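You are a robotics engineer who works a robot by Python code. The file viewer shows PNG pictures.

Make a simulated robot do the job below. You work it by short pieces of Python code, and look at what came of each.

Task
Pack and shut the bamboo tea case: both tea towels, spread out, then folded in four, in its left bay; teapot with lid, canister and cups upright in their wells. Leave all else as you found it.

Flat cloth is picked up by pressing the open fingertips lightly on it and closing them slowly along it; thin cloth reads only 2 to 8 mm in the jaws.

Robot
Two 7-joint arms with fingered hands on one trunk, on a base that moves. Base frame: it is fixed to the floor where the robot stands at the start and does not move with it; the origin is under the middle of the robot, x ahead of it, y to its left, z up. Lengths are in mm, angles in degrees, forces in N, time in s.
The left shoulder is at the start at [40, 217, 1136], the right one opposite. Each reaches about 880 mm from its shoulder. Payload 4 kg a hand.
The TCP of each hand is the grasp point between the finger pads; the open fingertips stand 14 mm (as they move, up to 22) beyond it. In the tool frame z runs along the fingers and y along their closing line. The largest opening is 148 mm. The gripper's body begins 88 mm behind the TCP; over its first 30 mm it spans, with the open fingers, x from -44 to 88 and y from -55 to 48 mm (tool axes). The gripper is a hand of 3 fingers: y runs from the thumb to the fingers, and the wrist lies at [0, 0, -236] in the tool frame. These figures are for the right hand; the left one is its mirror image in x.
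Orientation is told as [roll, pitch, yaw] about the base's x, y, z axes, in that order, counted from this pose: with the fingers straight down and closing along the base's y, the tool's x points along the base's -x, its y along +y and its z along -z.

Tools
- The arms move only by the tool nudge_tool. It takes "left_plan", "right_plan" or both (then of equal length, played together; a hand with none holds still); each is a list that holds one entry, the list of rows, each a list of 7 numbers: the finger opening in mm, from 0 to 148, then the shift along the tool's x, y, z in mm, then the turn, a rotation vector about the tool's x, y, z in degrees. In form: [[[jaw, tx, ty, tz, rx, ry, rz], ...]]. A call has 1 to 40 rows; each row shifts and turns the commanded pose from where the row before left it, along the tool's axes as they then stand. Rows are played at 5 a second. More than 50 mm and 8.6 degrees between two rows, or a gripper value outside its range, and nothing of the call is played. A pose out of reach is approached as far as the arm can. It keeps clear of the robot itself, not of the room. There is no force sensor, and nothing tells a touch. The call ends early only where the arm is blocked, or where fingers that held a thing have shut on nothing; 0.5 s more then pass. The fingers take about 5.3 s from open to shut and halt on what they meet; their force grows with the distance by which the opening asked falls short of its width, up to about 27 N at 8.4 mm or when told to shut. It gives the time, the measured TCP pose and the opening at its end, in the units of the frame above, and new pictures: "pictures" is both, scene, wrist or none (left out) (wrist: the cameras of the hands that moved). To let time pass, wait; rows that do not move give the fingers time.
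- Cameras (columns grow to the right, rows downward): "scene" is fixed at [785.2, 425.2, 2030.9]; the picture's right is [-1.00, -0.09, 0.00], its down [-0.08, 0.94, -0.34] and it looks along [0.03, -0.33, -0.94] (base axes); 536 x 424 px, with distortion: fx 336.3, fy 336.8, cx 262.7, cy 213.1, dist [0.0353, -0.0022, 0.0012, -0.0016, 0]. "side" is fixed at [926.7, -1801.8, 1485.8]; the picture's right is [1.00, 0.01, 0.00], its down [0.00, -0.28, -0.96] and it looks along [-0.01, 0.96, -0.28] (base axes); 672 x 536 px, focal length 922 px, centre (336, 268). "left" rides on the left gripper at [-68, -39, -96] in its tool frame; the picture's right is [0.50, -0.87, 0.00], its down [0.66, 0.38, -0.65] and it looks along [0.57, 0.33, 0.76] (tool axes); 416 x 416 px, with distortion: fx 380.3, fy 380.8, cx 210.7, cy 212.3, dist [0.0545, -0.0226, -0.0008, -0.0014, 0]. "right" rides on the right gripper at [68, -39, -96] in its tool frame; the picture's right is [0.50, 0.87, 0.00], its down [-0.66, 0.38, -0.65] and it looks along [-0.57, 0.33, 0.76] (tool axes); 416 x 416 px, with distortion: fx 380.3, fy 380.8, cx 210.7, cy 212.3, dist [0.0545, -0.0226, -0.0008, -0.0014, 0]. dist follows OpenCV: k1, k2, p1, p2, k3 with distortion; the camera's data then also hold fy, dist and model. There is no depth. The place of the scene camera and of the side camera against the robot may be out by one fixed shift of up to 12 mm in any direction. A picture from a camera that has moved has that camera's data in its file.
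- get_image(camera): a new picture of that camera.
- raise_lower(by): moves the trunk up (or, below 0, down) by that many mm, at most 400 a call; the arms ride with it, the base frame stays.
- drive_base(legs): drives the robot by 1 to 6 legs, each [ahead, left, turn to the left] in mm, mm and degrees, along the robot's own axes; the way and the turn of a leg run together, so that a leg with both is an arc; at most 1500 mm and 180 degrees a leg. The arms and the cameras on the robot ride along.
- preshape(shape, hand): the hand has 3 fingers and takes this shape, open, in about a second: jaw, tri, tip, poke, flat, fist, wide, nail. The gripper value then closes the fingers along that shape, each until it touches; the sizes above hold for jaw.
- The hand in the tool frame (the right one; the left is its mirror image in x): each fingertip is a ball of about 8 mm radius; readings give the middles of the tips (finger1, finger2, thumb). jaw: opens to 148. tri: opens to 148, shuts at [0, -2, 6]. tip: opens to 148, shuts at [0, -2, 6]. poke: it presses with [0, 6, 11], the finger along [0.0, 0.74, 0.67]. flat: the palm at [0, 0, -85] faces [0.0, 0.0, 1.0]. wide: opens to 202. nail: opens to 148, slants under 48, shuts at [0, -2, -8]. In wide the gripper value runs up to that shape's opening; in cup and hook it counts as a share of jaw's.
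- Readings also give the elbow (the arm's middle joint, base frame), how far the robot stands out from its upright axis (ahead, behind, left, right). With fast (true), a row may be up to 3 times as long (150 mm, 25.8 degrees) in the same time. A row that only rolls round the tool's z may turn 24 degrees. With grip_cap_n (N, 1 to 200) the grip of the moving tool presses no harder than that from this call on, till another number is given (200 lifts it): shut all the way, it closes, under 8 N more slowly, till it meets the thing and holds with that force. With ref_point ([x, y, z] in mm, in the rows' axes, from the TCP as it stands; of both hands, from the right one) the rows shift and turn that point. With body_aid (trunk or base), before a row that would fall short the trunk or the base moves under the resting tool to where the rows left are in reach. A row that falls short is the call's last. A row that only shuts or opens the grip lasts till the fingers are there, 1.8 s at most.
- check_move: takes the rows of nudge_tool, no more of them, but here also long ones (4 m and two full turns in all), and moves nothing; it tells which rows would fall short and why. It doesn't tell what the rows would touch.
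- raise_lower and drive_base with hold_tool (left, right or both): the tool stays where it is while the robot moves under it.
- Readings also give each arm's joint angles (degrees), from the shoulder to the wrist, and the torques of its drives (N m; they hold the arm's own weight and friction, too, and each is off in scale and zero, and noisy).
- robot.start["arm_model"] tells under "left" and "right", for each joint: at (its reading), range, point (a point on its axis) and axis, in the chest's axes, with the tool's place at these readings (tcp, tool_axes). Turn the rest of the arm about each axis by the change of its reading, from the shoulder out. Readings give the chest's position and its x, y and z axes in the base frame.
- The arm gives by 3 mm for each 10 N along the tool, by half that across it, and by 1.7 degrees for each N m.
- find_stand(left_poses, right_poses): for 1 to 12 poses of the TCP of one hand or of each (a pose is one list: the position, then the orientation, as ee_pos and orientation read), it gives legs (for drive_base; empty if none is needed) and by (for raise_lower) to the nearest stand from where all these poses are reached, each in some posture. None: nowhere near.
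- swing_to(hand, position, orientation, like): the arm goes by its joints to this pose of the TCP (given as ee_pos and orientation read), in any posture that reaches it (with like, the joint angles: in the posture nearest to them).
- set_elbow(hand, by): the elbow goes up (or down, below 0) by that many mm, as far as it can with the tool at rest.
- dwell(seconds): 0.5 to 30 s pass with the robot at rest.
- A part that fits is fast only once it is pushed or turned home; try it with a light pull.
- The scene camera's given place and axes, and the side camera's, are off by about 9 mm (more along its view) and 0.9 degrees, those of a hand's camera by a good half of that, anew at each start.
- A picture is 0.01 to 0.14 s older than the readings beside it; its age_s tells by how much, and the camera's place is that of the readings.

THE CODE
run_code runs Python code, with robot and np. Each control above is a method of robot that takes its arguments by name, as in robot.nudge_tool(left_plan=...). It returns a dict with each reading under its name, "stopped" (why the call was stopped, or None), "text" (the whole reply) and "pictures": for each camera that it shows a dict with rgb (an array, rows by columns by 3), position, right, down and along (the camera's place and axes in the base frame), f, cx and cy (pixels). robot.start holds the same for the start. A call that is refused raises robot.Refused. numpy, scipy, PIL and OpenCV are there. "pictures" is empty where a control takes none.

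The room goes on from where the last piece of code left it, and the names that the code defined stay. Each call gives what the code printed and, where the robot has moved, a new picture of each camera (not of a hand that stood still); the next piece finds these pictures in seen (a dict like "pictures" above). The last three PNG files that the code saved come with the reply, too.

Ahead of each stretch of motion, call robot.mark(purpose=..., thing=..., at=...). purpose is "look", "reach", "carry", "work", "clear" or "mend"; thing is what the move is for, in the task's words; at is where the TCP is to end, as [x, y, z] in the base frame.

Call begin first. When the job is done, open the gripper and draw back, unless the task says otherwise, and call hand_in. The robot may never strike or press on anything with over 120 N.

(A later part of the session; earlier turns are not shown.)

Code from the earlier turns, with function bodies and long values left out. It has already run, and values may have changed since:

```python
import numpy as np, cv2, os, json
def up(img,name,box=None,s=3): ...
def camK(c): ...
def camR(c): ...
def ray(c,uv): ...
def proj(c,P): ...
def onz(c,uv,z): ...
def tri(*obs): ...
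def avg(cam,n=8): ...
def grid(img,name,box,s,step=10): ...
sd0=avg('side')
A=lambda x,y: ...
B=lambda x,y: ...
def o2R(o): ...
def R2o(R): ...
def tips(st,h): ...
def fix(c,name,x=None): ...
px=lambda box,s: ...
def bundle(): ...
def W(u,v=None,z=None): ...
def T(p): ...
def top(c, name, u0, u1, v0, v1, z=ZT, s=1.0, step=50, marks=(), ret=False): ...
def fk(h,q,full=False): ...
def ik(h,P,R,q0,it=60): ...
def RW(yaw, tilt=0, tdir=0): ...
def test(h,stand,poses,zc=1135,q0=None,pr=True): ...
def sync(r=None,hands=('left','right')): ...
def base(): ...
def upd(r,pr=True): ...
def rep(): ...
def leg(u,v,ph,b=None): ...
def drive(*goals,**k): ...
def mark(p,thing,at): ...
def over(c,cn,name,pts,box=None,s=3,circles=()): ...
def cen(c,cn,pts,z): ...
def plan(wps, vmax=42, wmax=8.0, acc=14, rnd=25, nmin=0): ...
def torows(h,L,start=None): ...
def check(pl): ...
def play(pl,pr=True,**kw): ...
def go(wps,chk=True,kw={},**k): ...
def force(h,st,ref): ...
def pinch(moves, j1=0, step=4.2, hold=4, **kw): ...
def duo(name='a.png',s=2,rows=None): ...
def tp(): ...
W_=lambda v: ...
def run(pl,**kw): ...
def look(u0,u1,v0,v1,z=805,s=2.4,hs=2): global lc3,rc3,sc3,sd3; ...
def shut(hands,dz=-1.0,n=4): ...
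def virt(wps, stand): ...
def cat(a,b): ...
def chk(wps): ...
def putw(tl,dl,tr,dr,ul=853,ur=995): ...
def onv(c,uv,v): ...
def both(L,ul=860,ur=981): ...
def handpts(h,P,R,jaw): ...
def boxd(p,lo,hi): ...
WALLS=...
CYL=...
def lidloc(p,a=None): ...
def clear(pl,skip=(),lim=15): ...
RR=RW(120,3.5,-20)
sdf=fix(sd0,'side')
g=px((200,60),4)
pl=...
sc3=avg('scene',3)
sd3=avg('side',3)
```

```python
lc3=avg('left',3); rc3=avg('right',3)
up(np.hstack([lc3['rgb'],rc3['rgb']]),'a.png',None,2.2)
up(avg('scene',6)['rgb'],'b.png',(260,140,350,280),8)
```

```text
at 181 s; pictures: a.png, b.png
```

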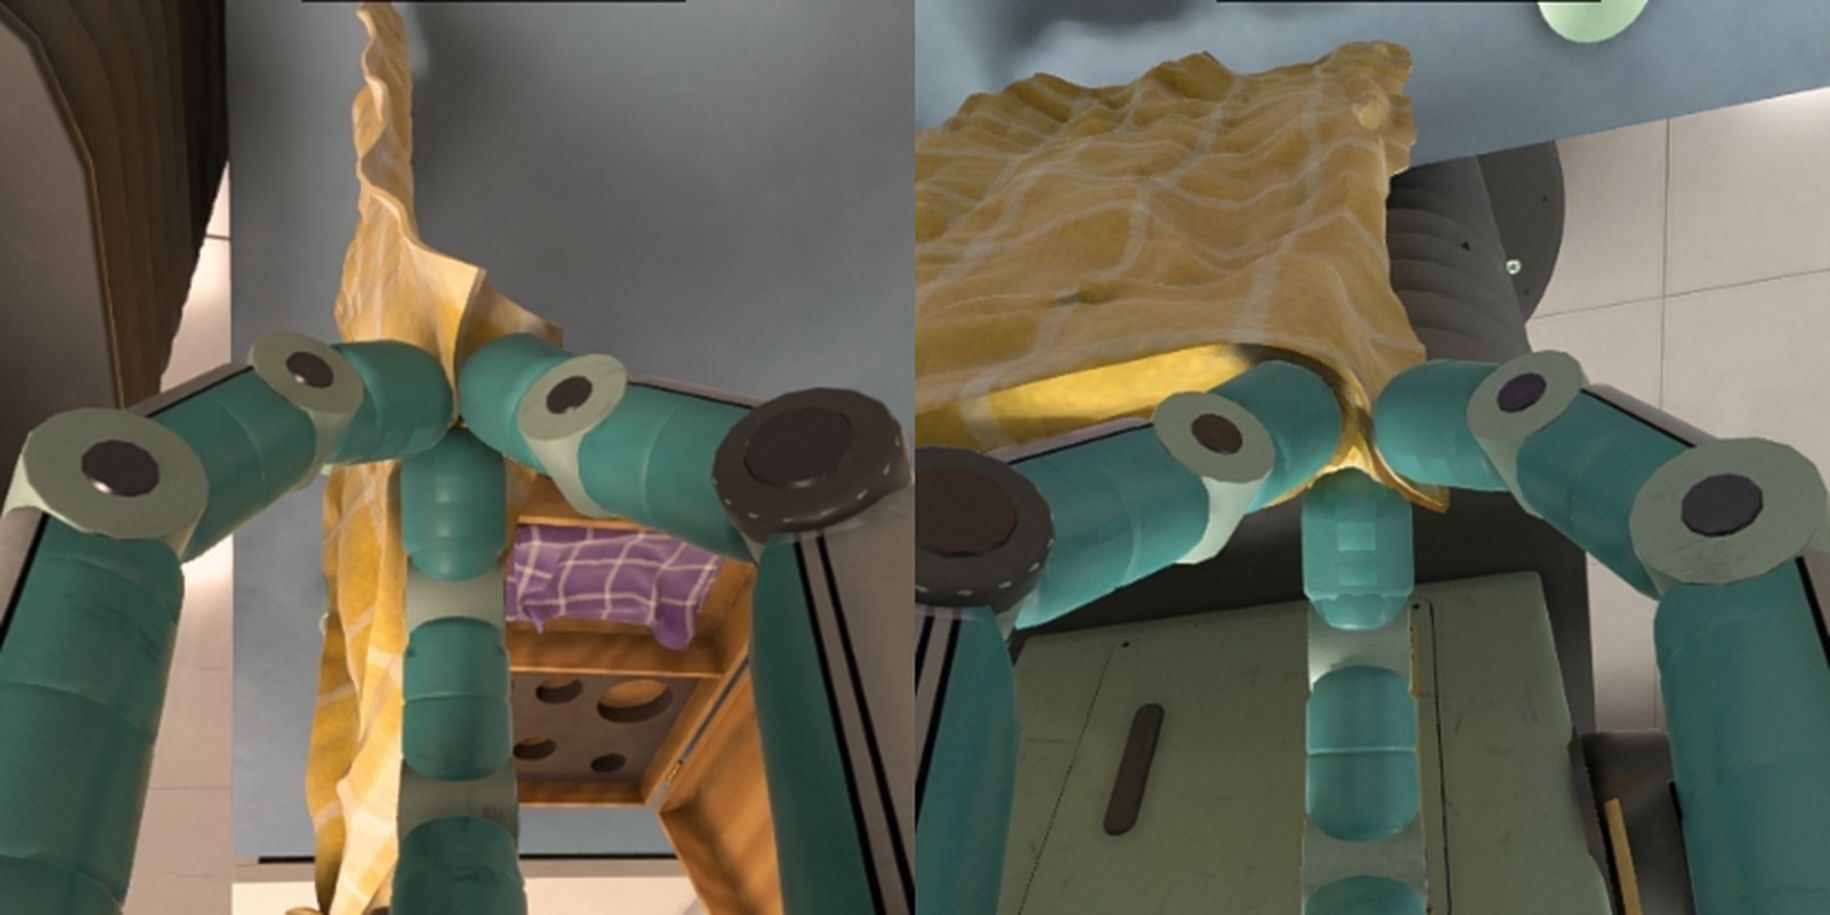

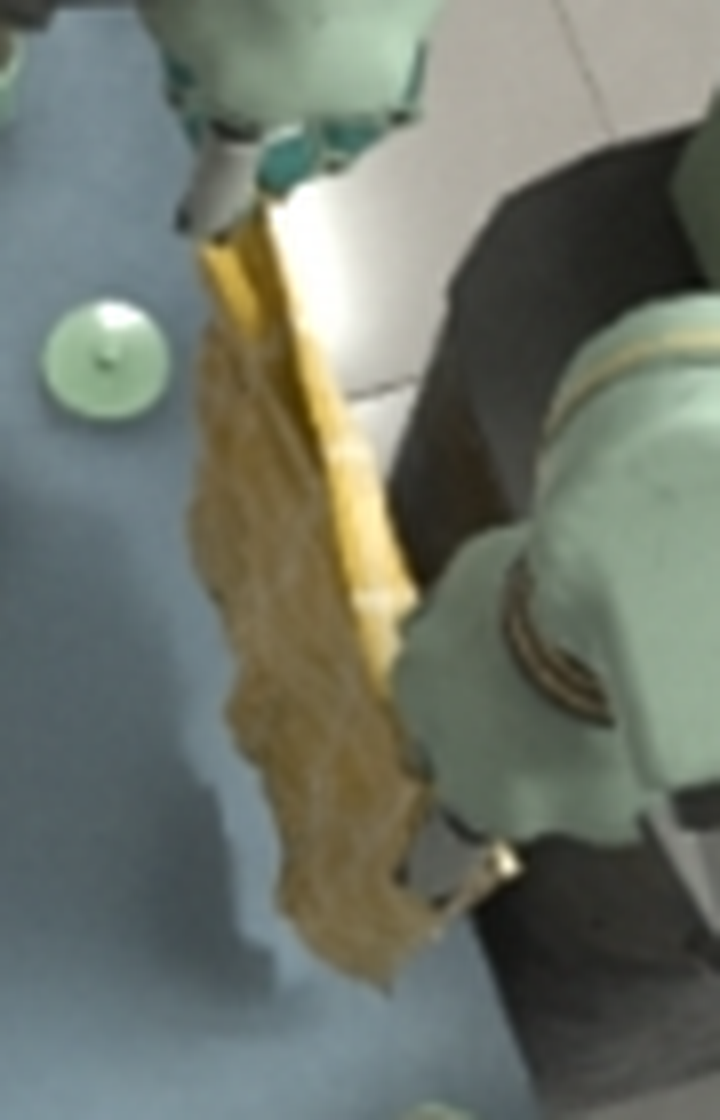

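```python
sync()
mark('work','yellow tea towel',(1055,-52,822))
pl=plan({'left':[((678,-53,1183),RW(130,4,0)),((865,-52,1005),RW(130,12,0)),((1045,-52,836),RW(130,20,0)),((1056,-52,823),RW(130,20,0))],'right':[((678,-293,1183),RW(140,4,0)),((865,-293,1005),RW(140,12,0)),((1045,-293,836),RW(140,20,0)),((1056,-293,823),RW(140,20,0))]},acc=4,vmax=22,rnd=10)
print(clear(pl,skip=('table',)))
r=run(pl); tp()
look(620,1110,-380,20,z=803,s=2)
```

```text
{}
t 187.5 stopped None base [ 3.484e+02 -1.899e+02  2.000e-01] chest z 1135.4
left [1055.9  -52.5  823. ] [-15.4  12.7 128.2] w 9.4 err [-0.1 -0.5  0. ] q [80.4, 16.6, -87.3, 56.0, -134.6, 82.3, 58.6]
right [1055.4 -294.3  823.4] [-13.   15.2 138.4] w 8.4 err [-0.6 -1.3  0.4] q [87.7, 11.6, -105.7, 54.0, -117.5, 72.2, -22.5]
   left 9.4 [[-6.5, 4.6, 4.1], [8.4, 5.0, 4.6], [-0.1, -9.9, 5.6]] z 823.0 [-4.   1.3 -1.1]
   right 8.4 [[9.2, 3.8, 5.5], [-9.2, 3.4, 4.2], [-0.5, -8.3, 3.8]] z 823.4 [-4.7 -0.1  2.2]
at 187 s; pictures: scene, right, left, side, a.png, b.png, c.png
```

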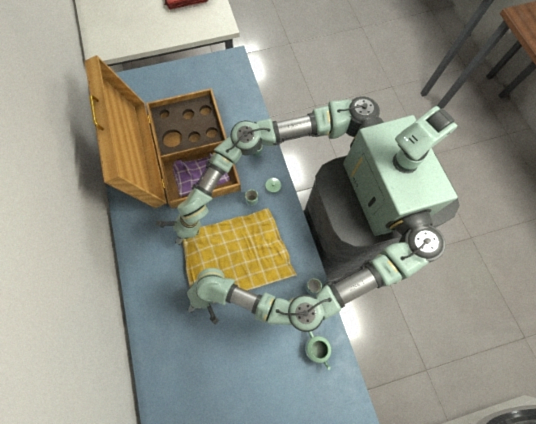

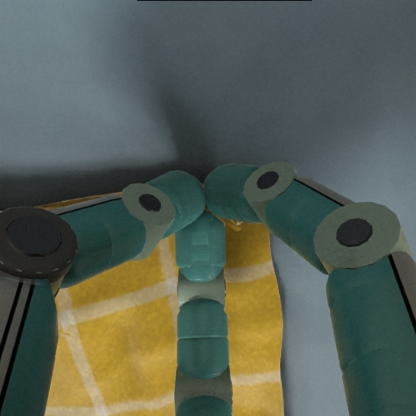

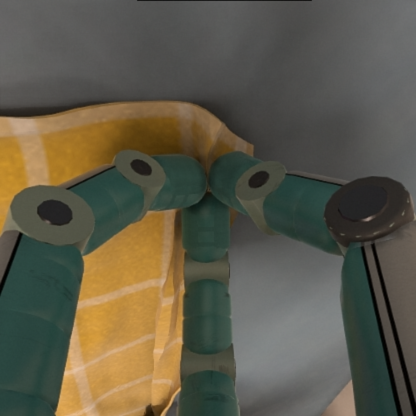

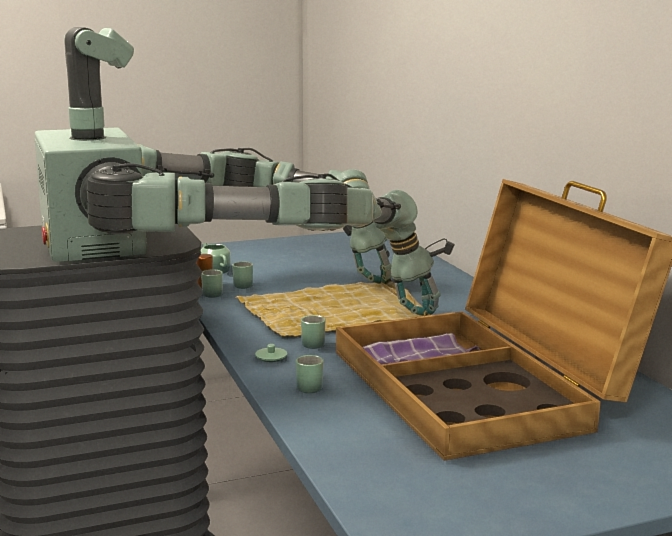

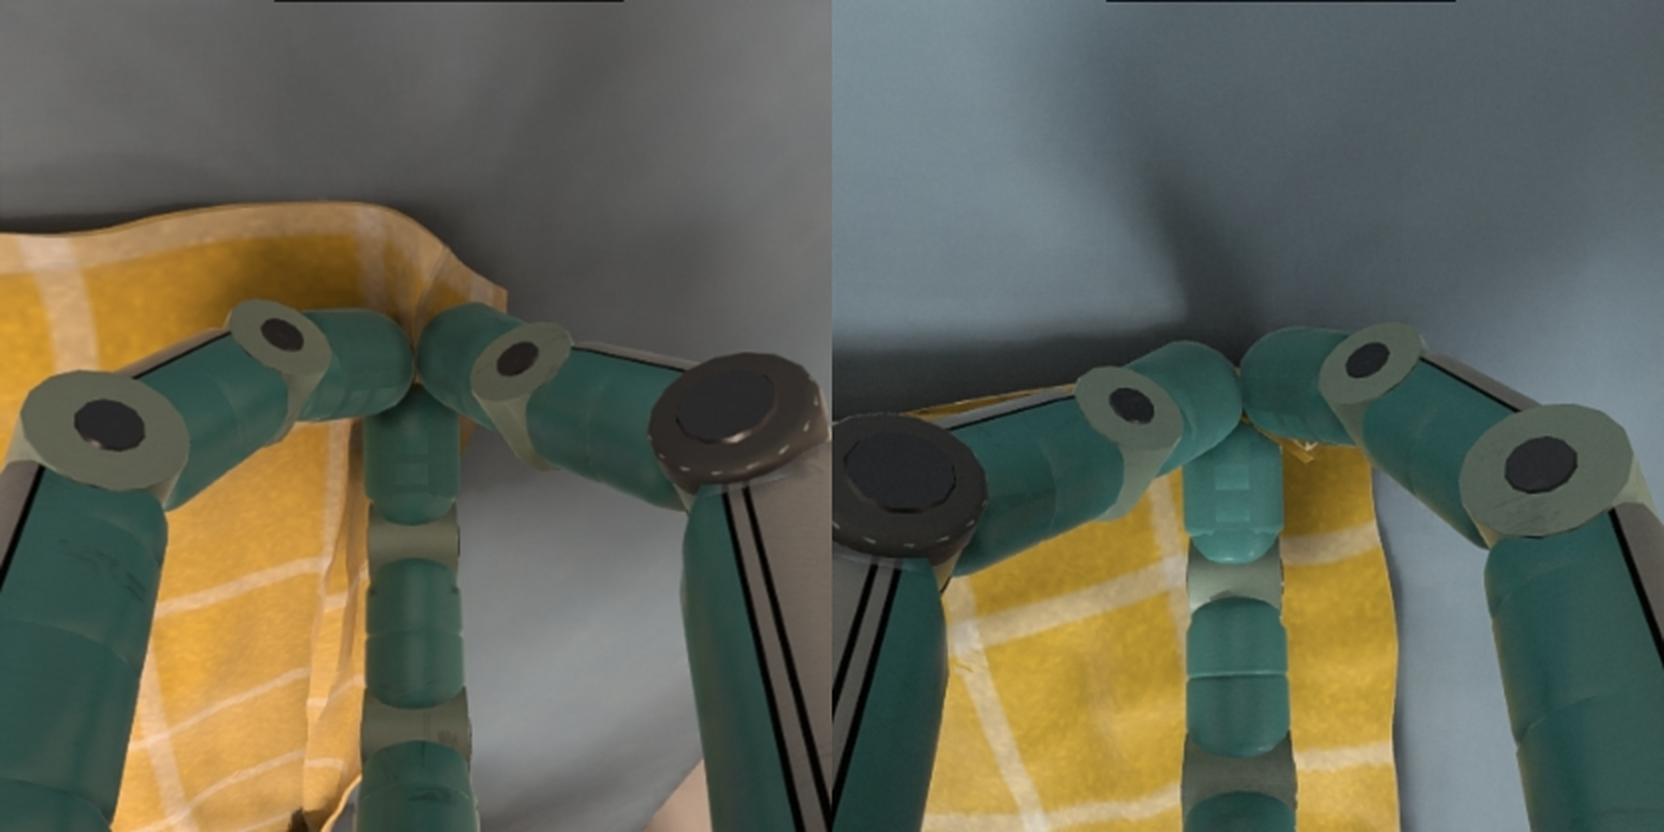

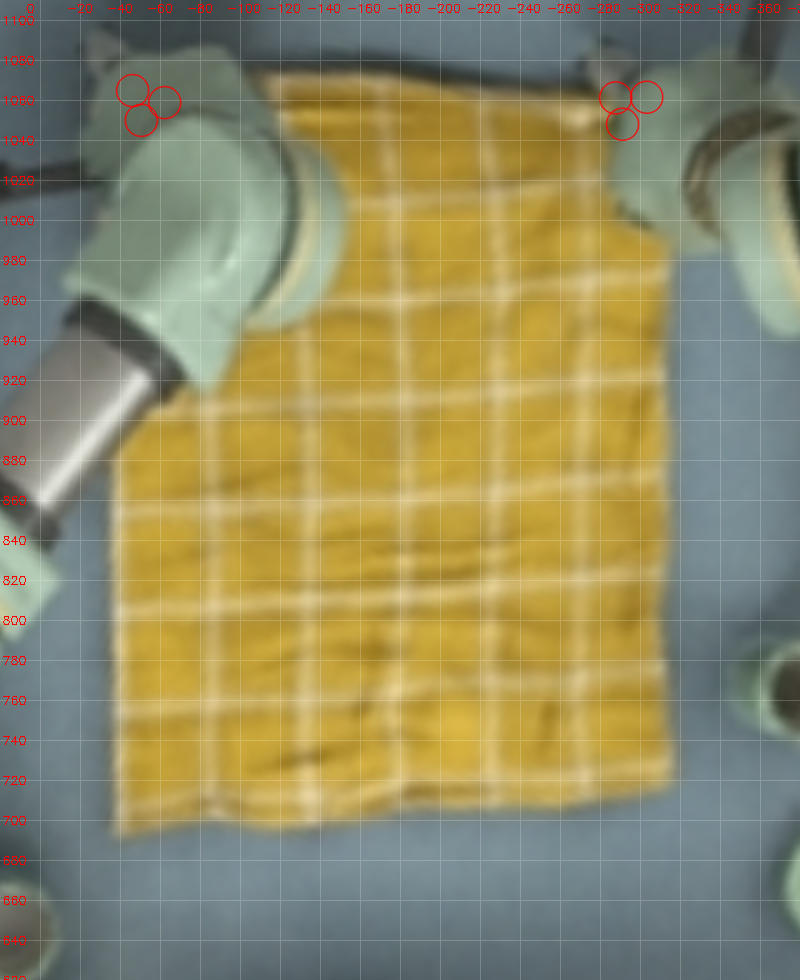

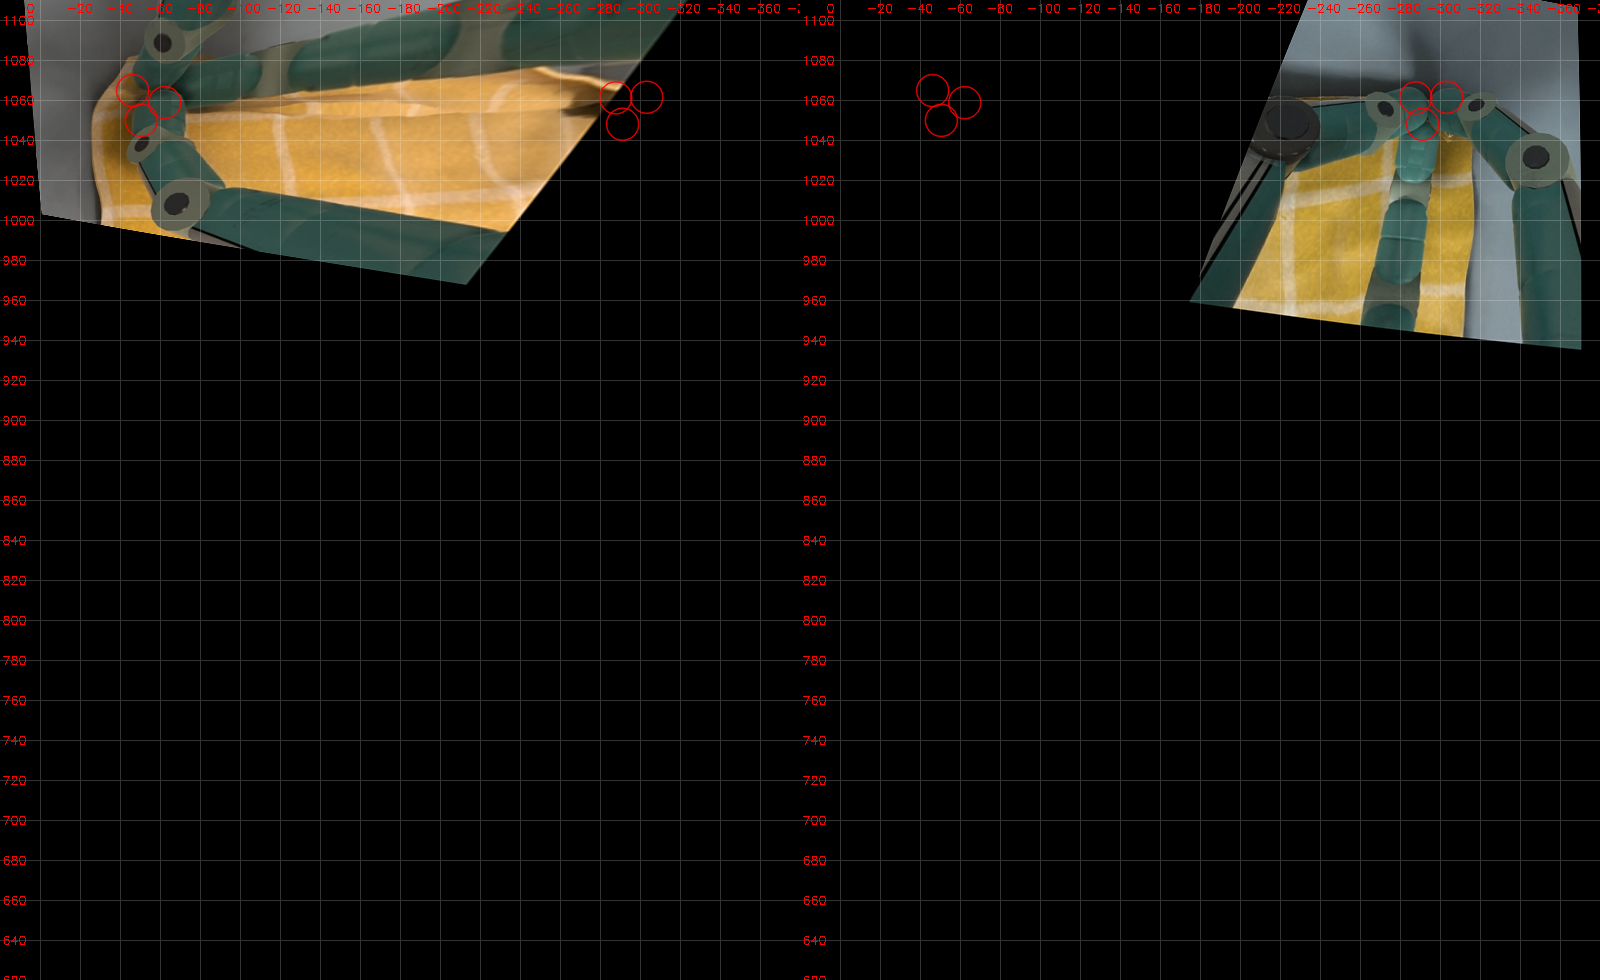

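```python
sc3=avg('scene',10); sd3=avg('side',6)
top(fix(sc3,'scene'),'a.png',940,1130,-360,0,z=808,s=4,step=20)
grid(sd3['rgb'],'b.png',(335,255,455,330),12,10)
grid(lc3['rgb'],'c.png',(60,80,300,416),4,20)
```

```text
at 187 s; pictures: a.png, b.png, c.png
```

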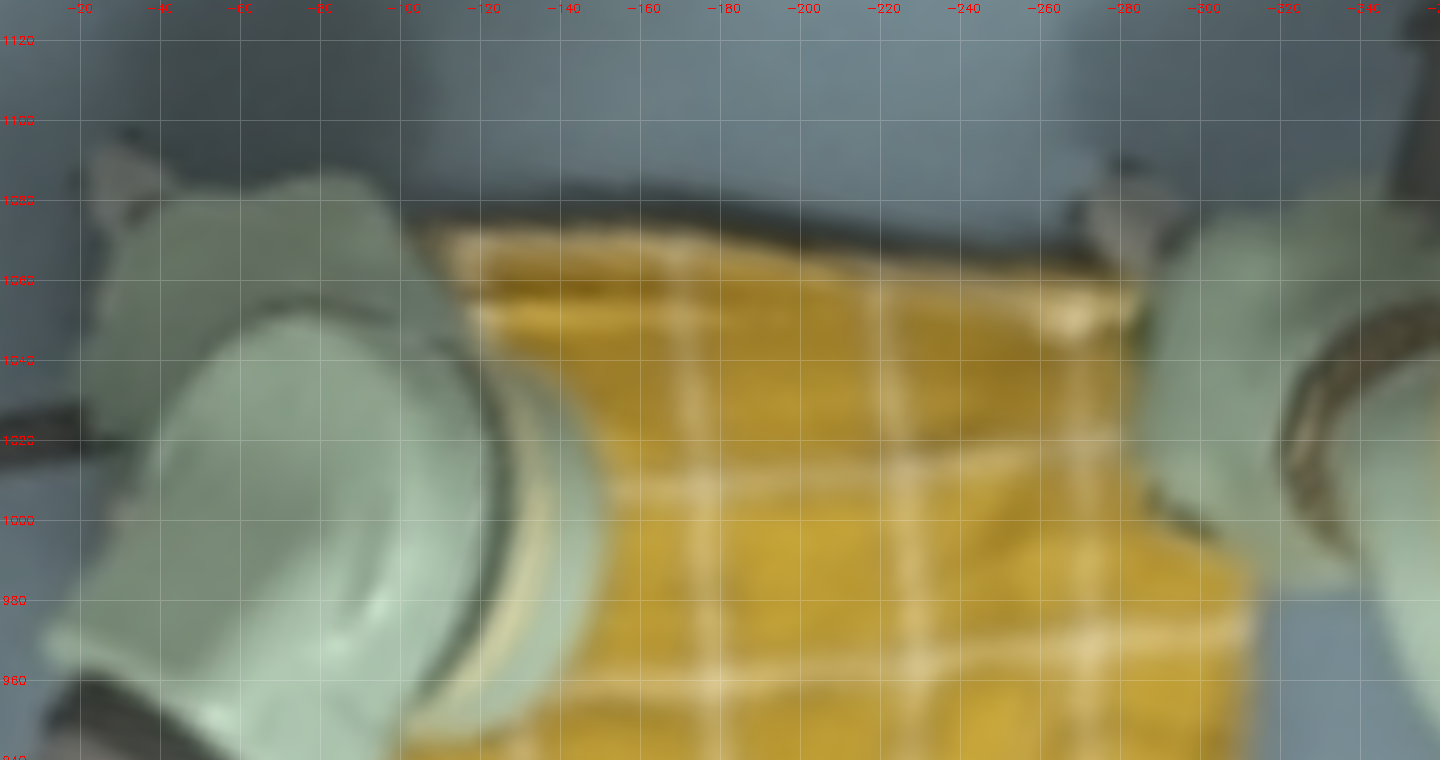

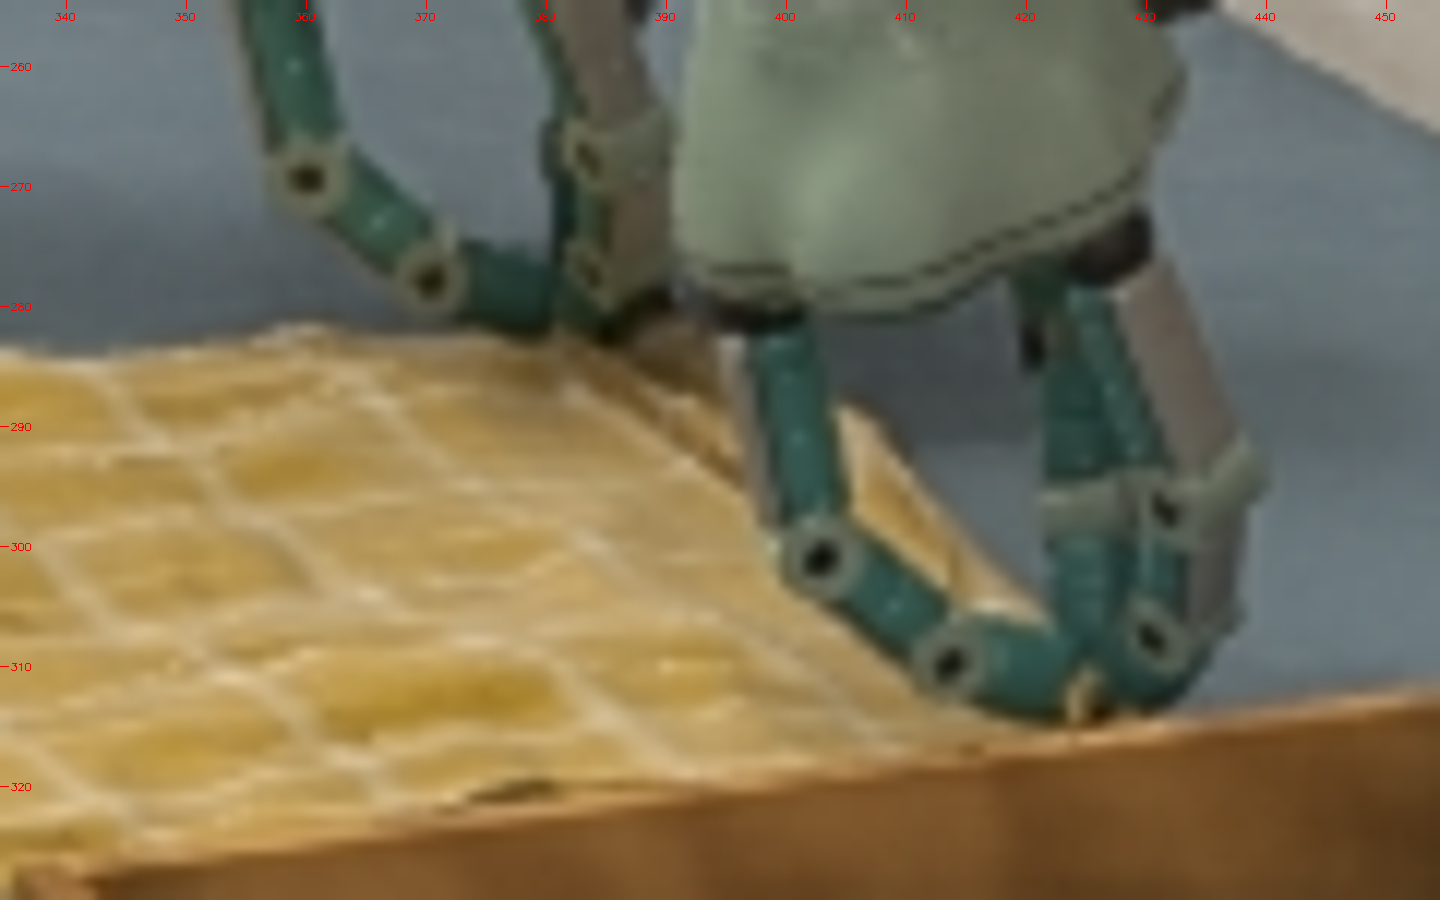

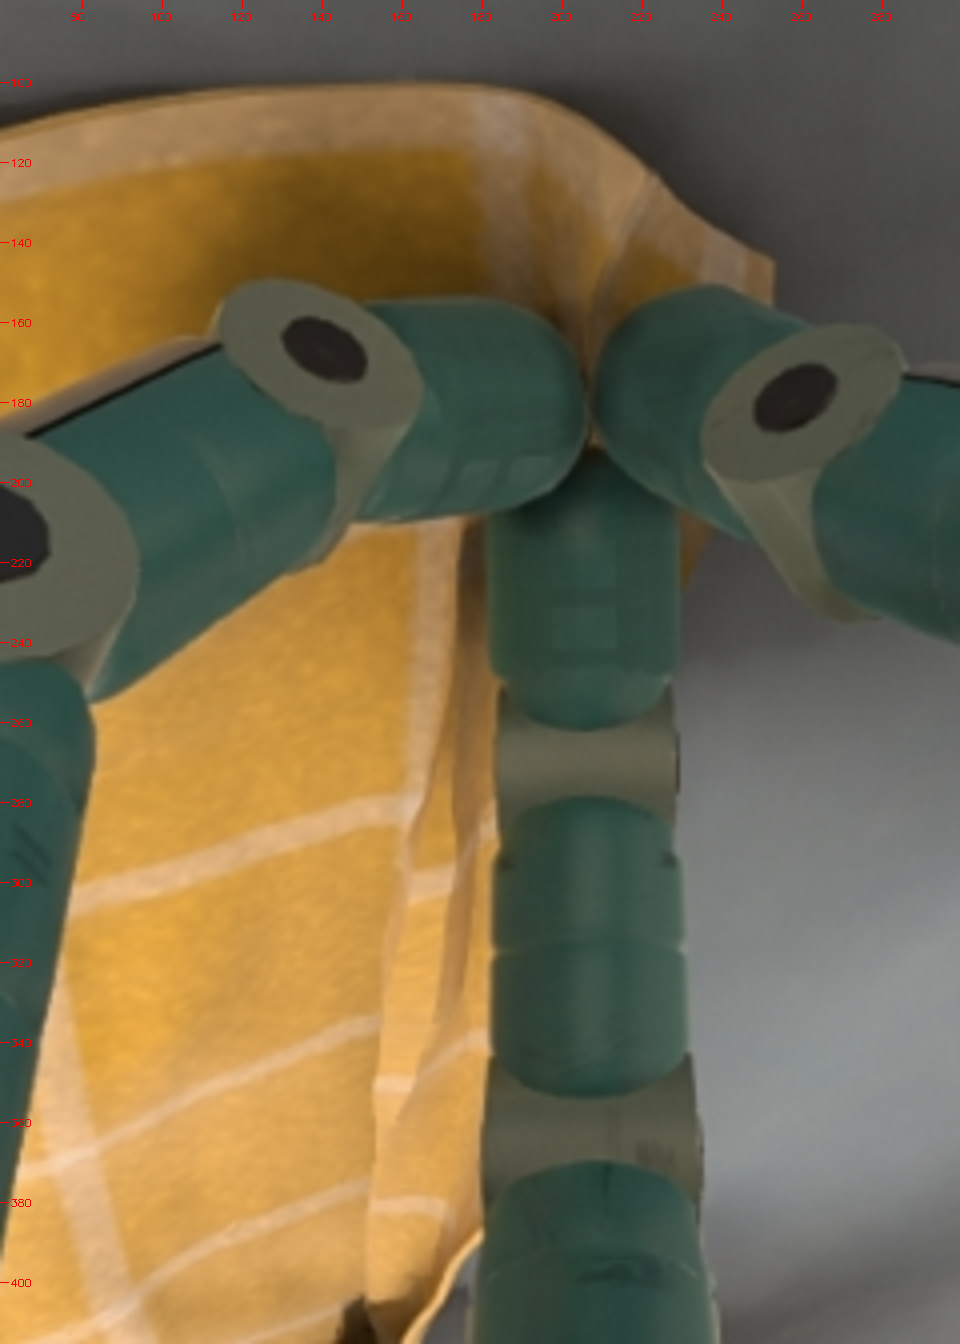

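```python
pl=plan({'left':[((1072,-46,824),RW(130,23,0))],'right':[((1108,-304,826),RW(140,27,0))]},acc=3,vmax=9)
print(clear(pl,skip=('table',),lim=40))
r=run(pl); tp()
look(660,1160,-380,20,z=803,s=2)
```

```text
{}
!! t: 189.6
left_ee_pos: [1013.0, 355.6, 823.5]
left_orientation: [-18.0, 14.3, 149.4]
left_width: 9.4
left_shape: jaw
left_fingertips: [[-6.5, 4.6, 4.1], [8.2, 3.6, 5.5], [-0.1, -9.9, 5.6]]
left_joint angles: [80.0, 16.1, -86.8, 53.9, -135.8, 79.0, 59.0]
left_joint torques: [20.75, -0.66, 4.03, -0.07, -0.27, -0.35, -0.02]
left_elbow: [649.0, 365.0, 1075.0]
right_ee_pos: [1143.1, 129.3, 825.5]
right_orientation: [-17.6, 20.2, 158.7]
right_width: 0.0
right_shape: jaw
right_fingertips: [[6.7, 5.4, 7.2], [-6.9, 4.3, 8.4], [0.2, -6.3, 7.6]]
right_joint angles: [85.0, 6.7, -103.4, 38.4, -116.7, 64.9, -29.0]
right_joint torques: [21.59, -2.42, 2.81, 0.24, -0.17, -0.37, 0.11]
right_elbow: [853.0, -112.0, 1097.0]
left joints allow a turn about the tool's z of: [240.0, -130.0]
right joints allow a turn about the tool's z of: [210.0, -140.0]
trunk travel left (down, up): [-307.0, 199.0]
robot x, y, heading: [394.0, -46.6, 22.1]
stands out: [810.0, 280.0, 360.0, 300.0]
chest position: [398.2, -47.8, 1135.4]
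chest axes: [[0.9268, 0.3756, -0.006], [-0.3756, 0.9268, -0.0003], [0.0054, 0.0025, 1.0]]
stopped in row 8 (right hand): the held thing left the tool; the commanded pose is now the measured one
t 189.6 stopped stopped in row 8 (right hand): the held thing left the tool; the commanded pose is now the measured one base [ 3.484e+02 -1.899e+02  2.000e-01] chest z 1135.4
left [1072.6  -47.   823.5] [-18.   14.3 127.6] w 9.4 err [ 0.6 -1.  -0.5] q [80.0, 16.1, -86.8, 53.9, -135.8, 79.0, 59.0]
right [1109.1 -305.4  825.5] [-17.6  20.2 136.9] w 0.0 err [ 1.1 -1.4 -0.5] q [85.0, 6.7, -103.4, 38.4, -116.7, 64.9, -29.0]
   left 9.4 [[-6.5, 4.6, 4.1], [8.2, 3.6, 5.5], [-0.1, -9.9, 5.6]] z 823.5 [-4.1  1.3 -1.8]
   right 0.0 [[6.7, 5.4, 7.2], [-6.9, 4.3, 8.4], [0.2, -6.3, 7.6]] z 825.5 [-2.   0.7 -1.9]
at 190 s; pictures: scene, right, left, side, a.png, b.png, c.png
```

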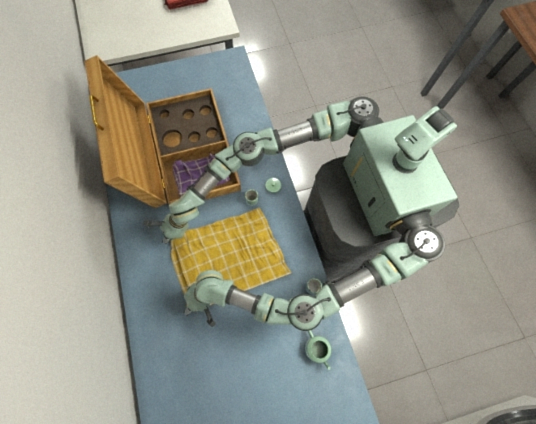

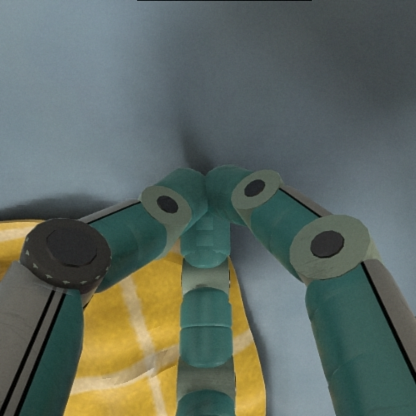

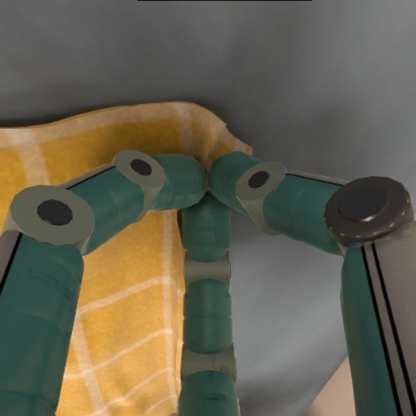

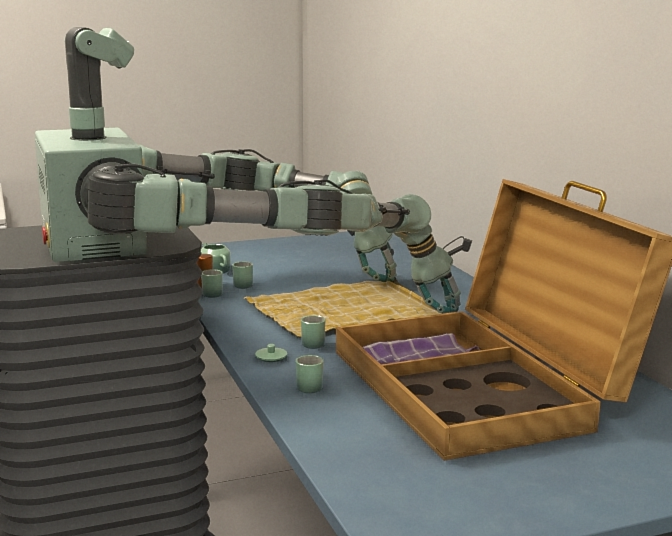

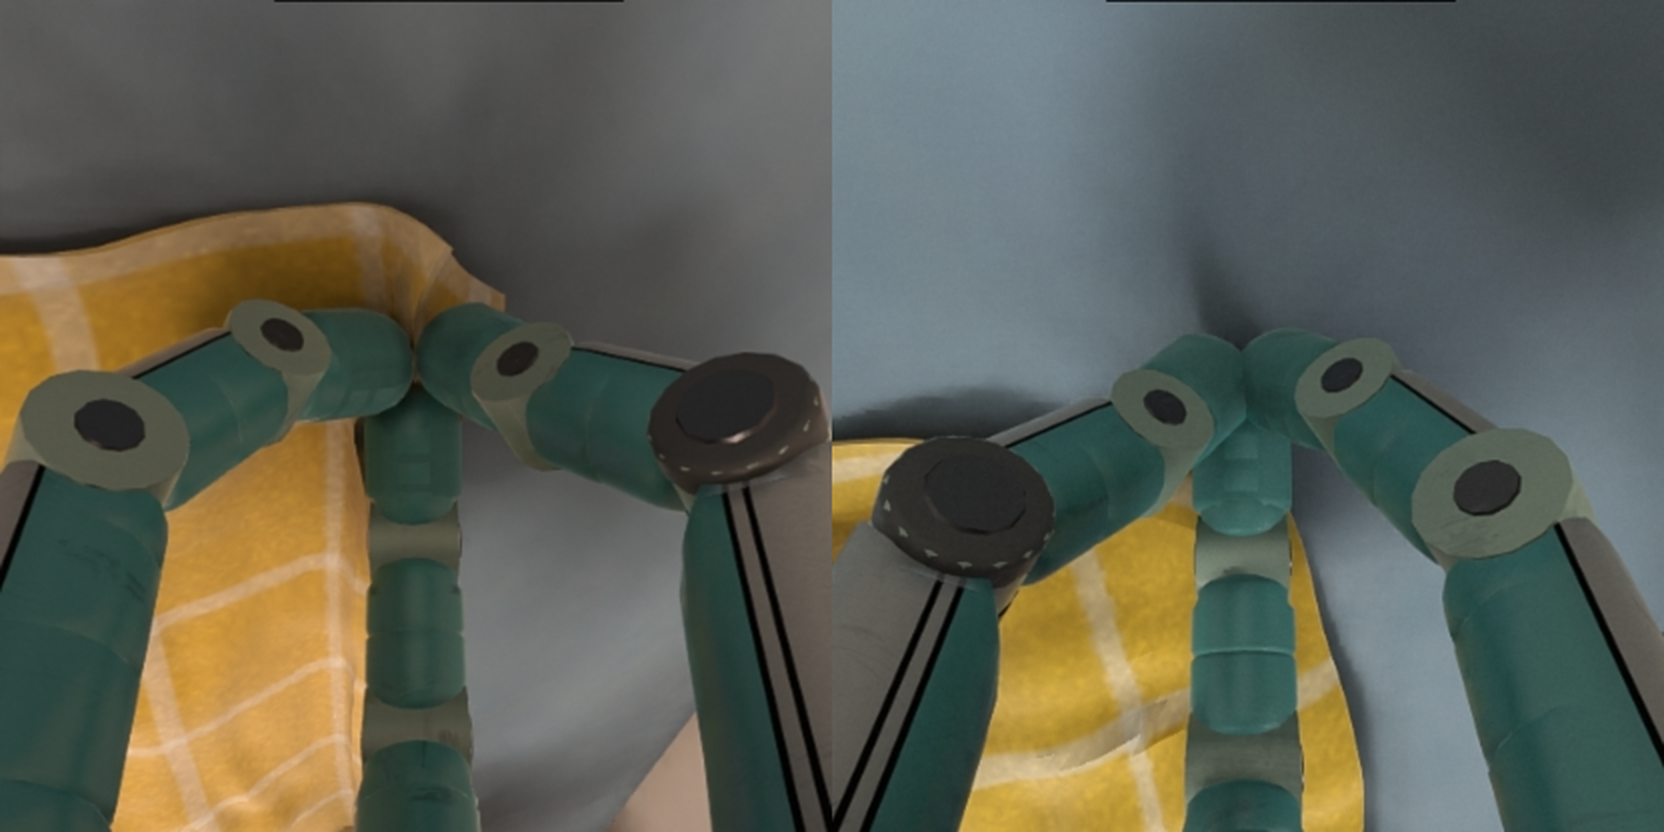

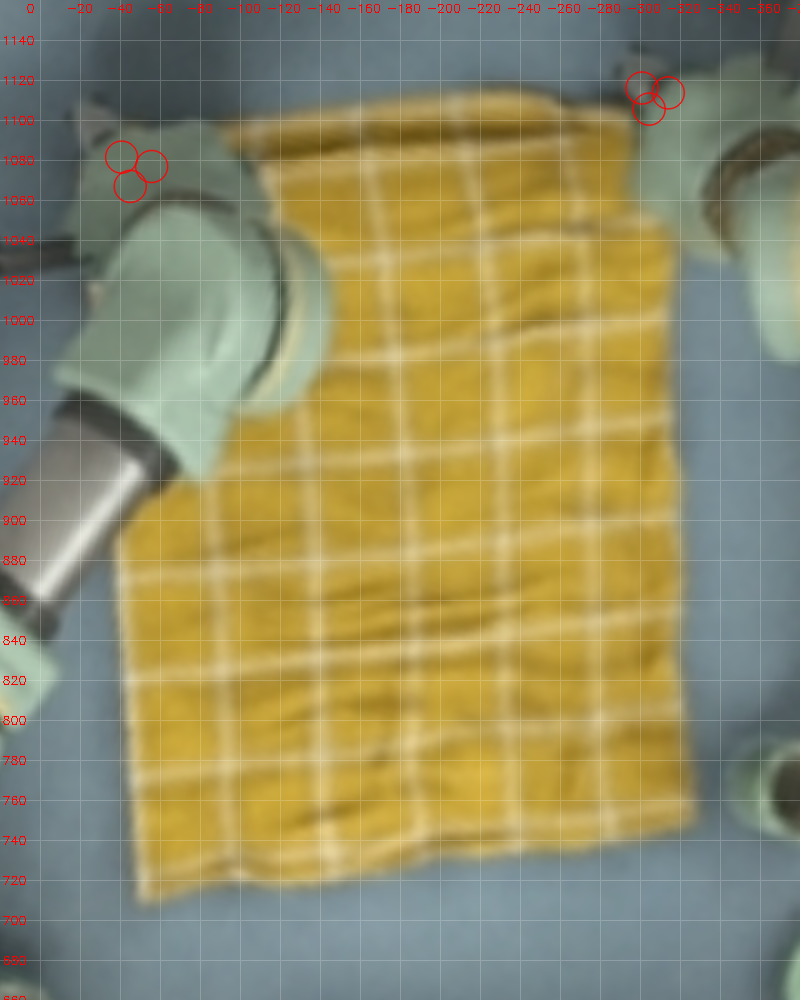

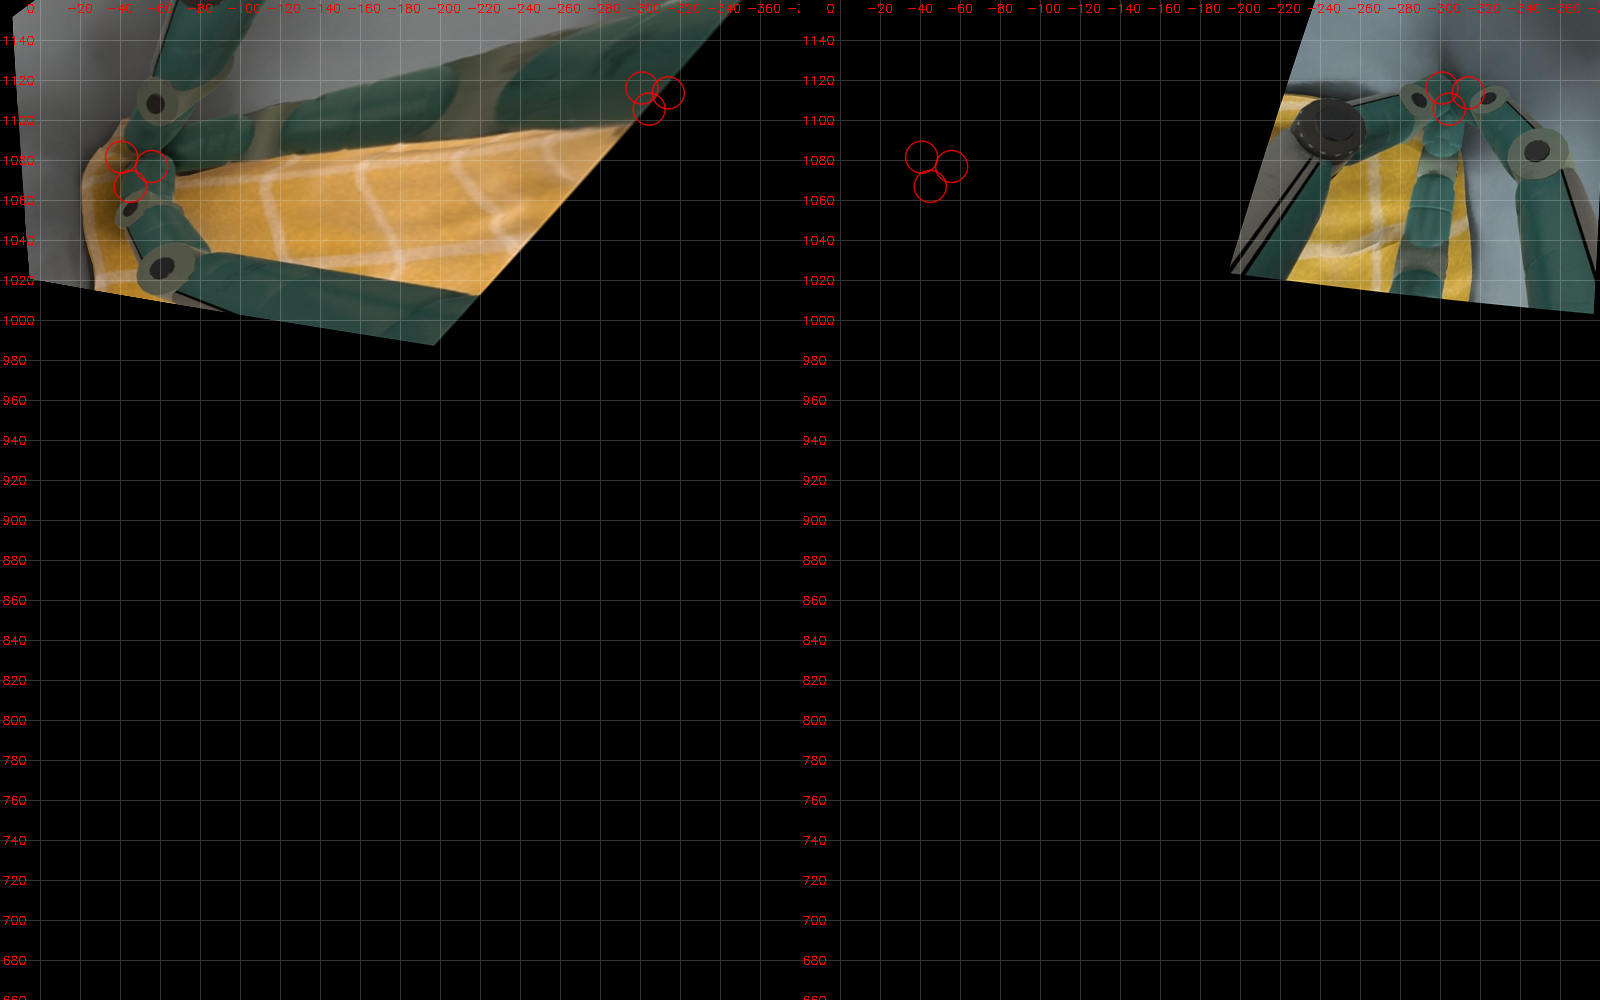

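```python
sync()
rep()
```

```text
t 189.6 stopped stopped in row 8 (right hand): the held thing left the tool; the commanded pose is now the measured one base [ 3.484e+02 -1.899e+02  2.000e-01] chest z 1135.4
left [1072.6  -47.   823.5] [-18.   14.3 127.6] w 9.4 err [0. 0. 0.] q [80.0, 16.1, -86.8, 53.9, -135.8, 79.0, 59.0]
right [1109.1 -305.4  825.5] [-17.6  20.2 136.9] w 0.0 err [0. 0. 0.] q [85.0, 6.7, -103.4, 38.4, -116.7, 64.9, -29.0]
at 190 s; pictures: none, as the robot has not moved
```

```python
look(640,1200,-430,60,z=803,s=2.0)
up(sd3['rgb'],'c.png',None,2)
print(CYL); print(WALLS)
```

```text
{'cupA': (np.float64(690.6391088391191), np.float64(-567.6492038895536), 24.5, 854), 'cupB': (np.float64(768.2203098446087), np.float64(-366.5209207272787), 24.5, 854), 'cupC': (np.float64(653.239249007701), np.float64(21.020008470610414), 24.5, 854), 'cupD': (np.float64(738.7566480528897), np.float64(63.883154763259896), 24.5, 854), 'can': (np.float64(651.1594173264607), np.float64(91.59496996327063), 20, 875), 'pot': (np.float64(705.7535645341209), np.float64(215.05830395739497), 42, 862), 'knob': (np.float64(668.5886942588899), np.float64(-401.967165684487), 33, 825)}
{'front': ((798, -891, 800), (806, -421, 853.5)), 'back': ((1066, -891, 800), (1074, -421, 853.5)), 'leftw': ((798, -430, 800), (1074, -421, 853.5)), 'rightw': ((798, -891, 800), (1074, -883, 853.5)), 'div': ((798, -631, 800), (1074, -622, 853.5)), 'foam': ((798, -891, 800), (1074, -625, 826.6))}
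at 192 s; pictures: a.png, b.png, c.png
```

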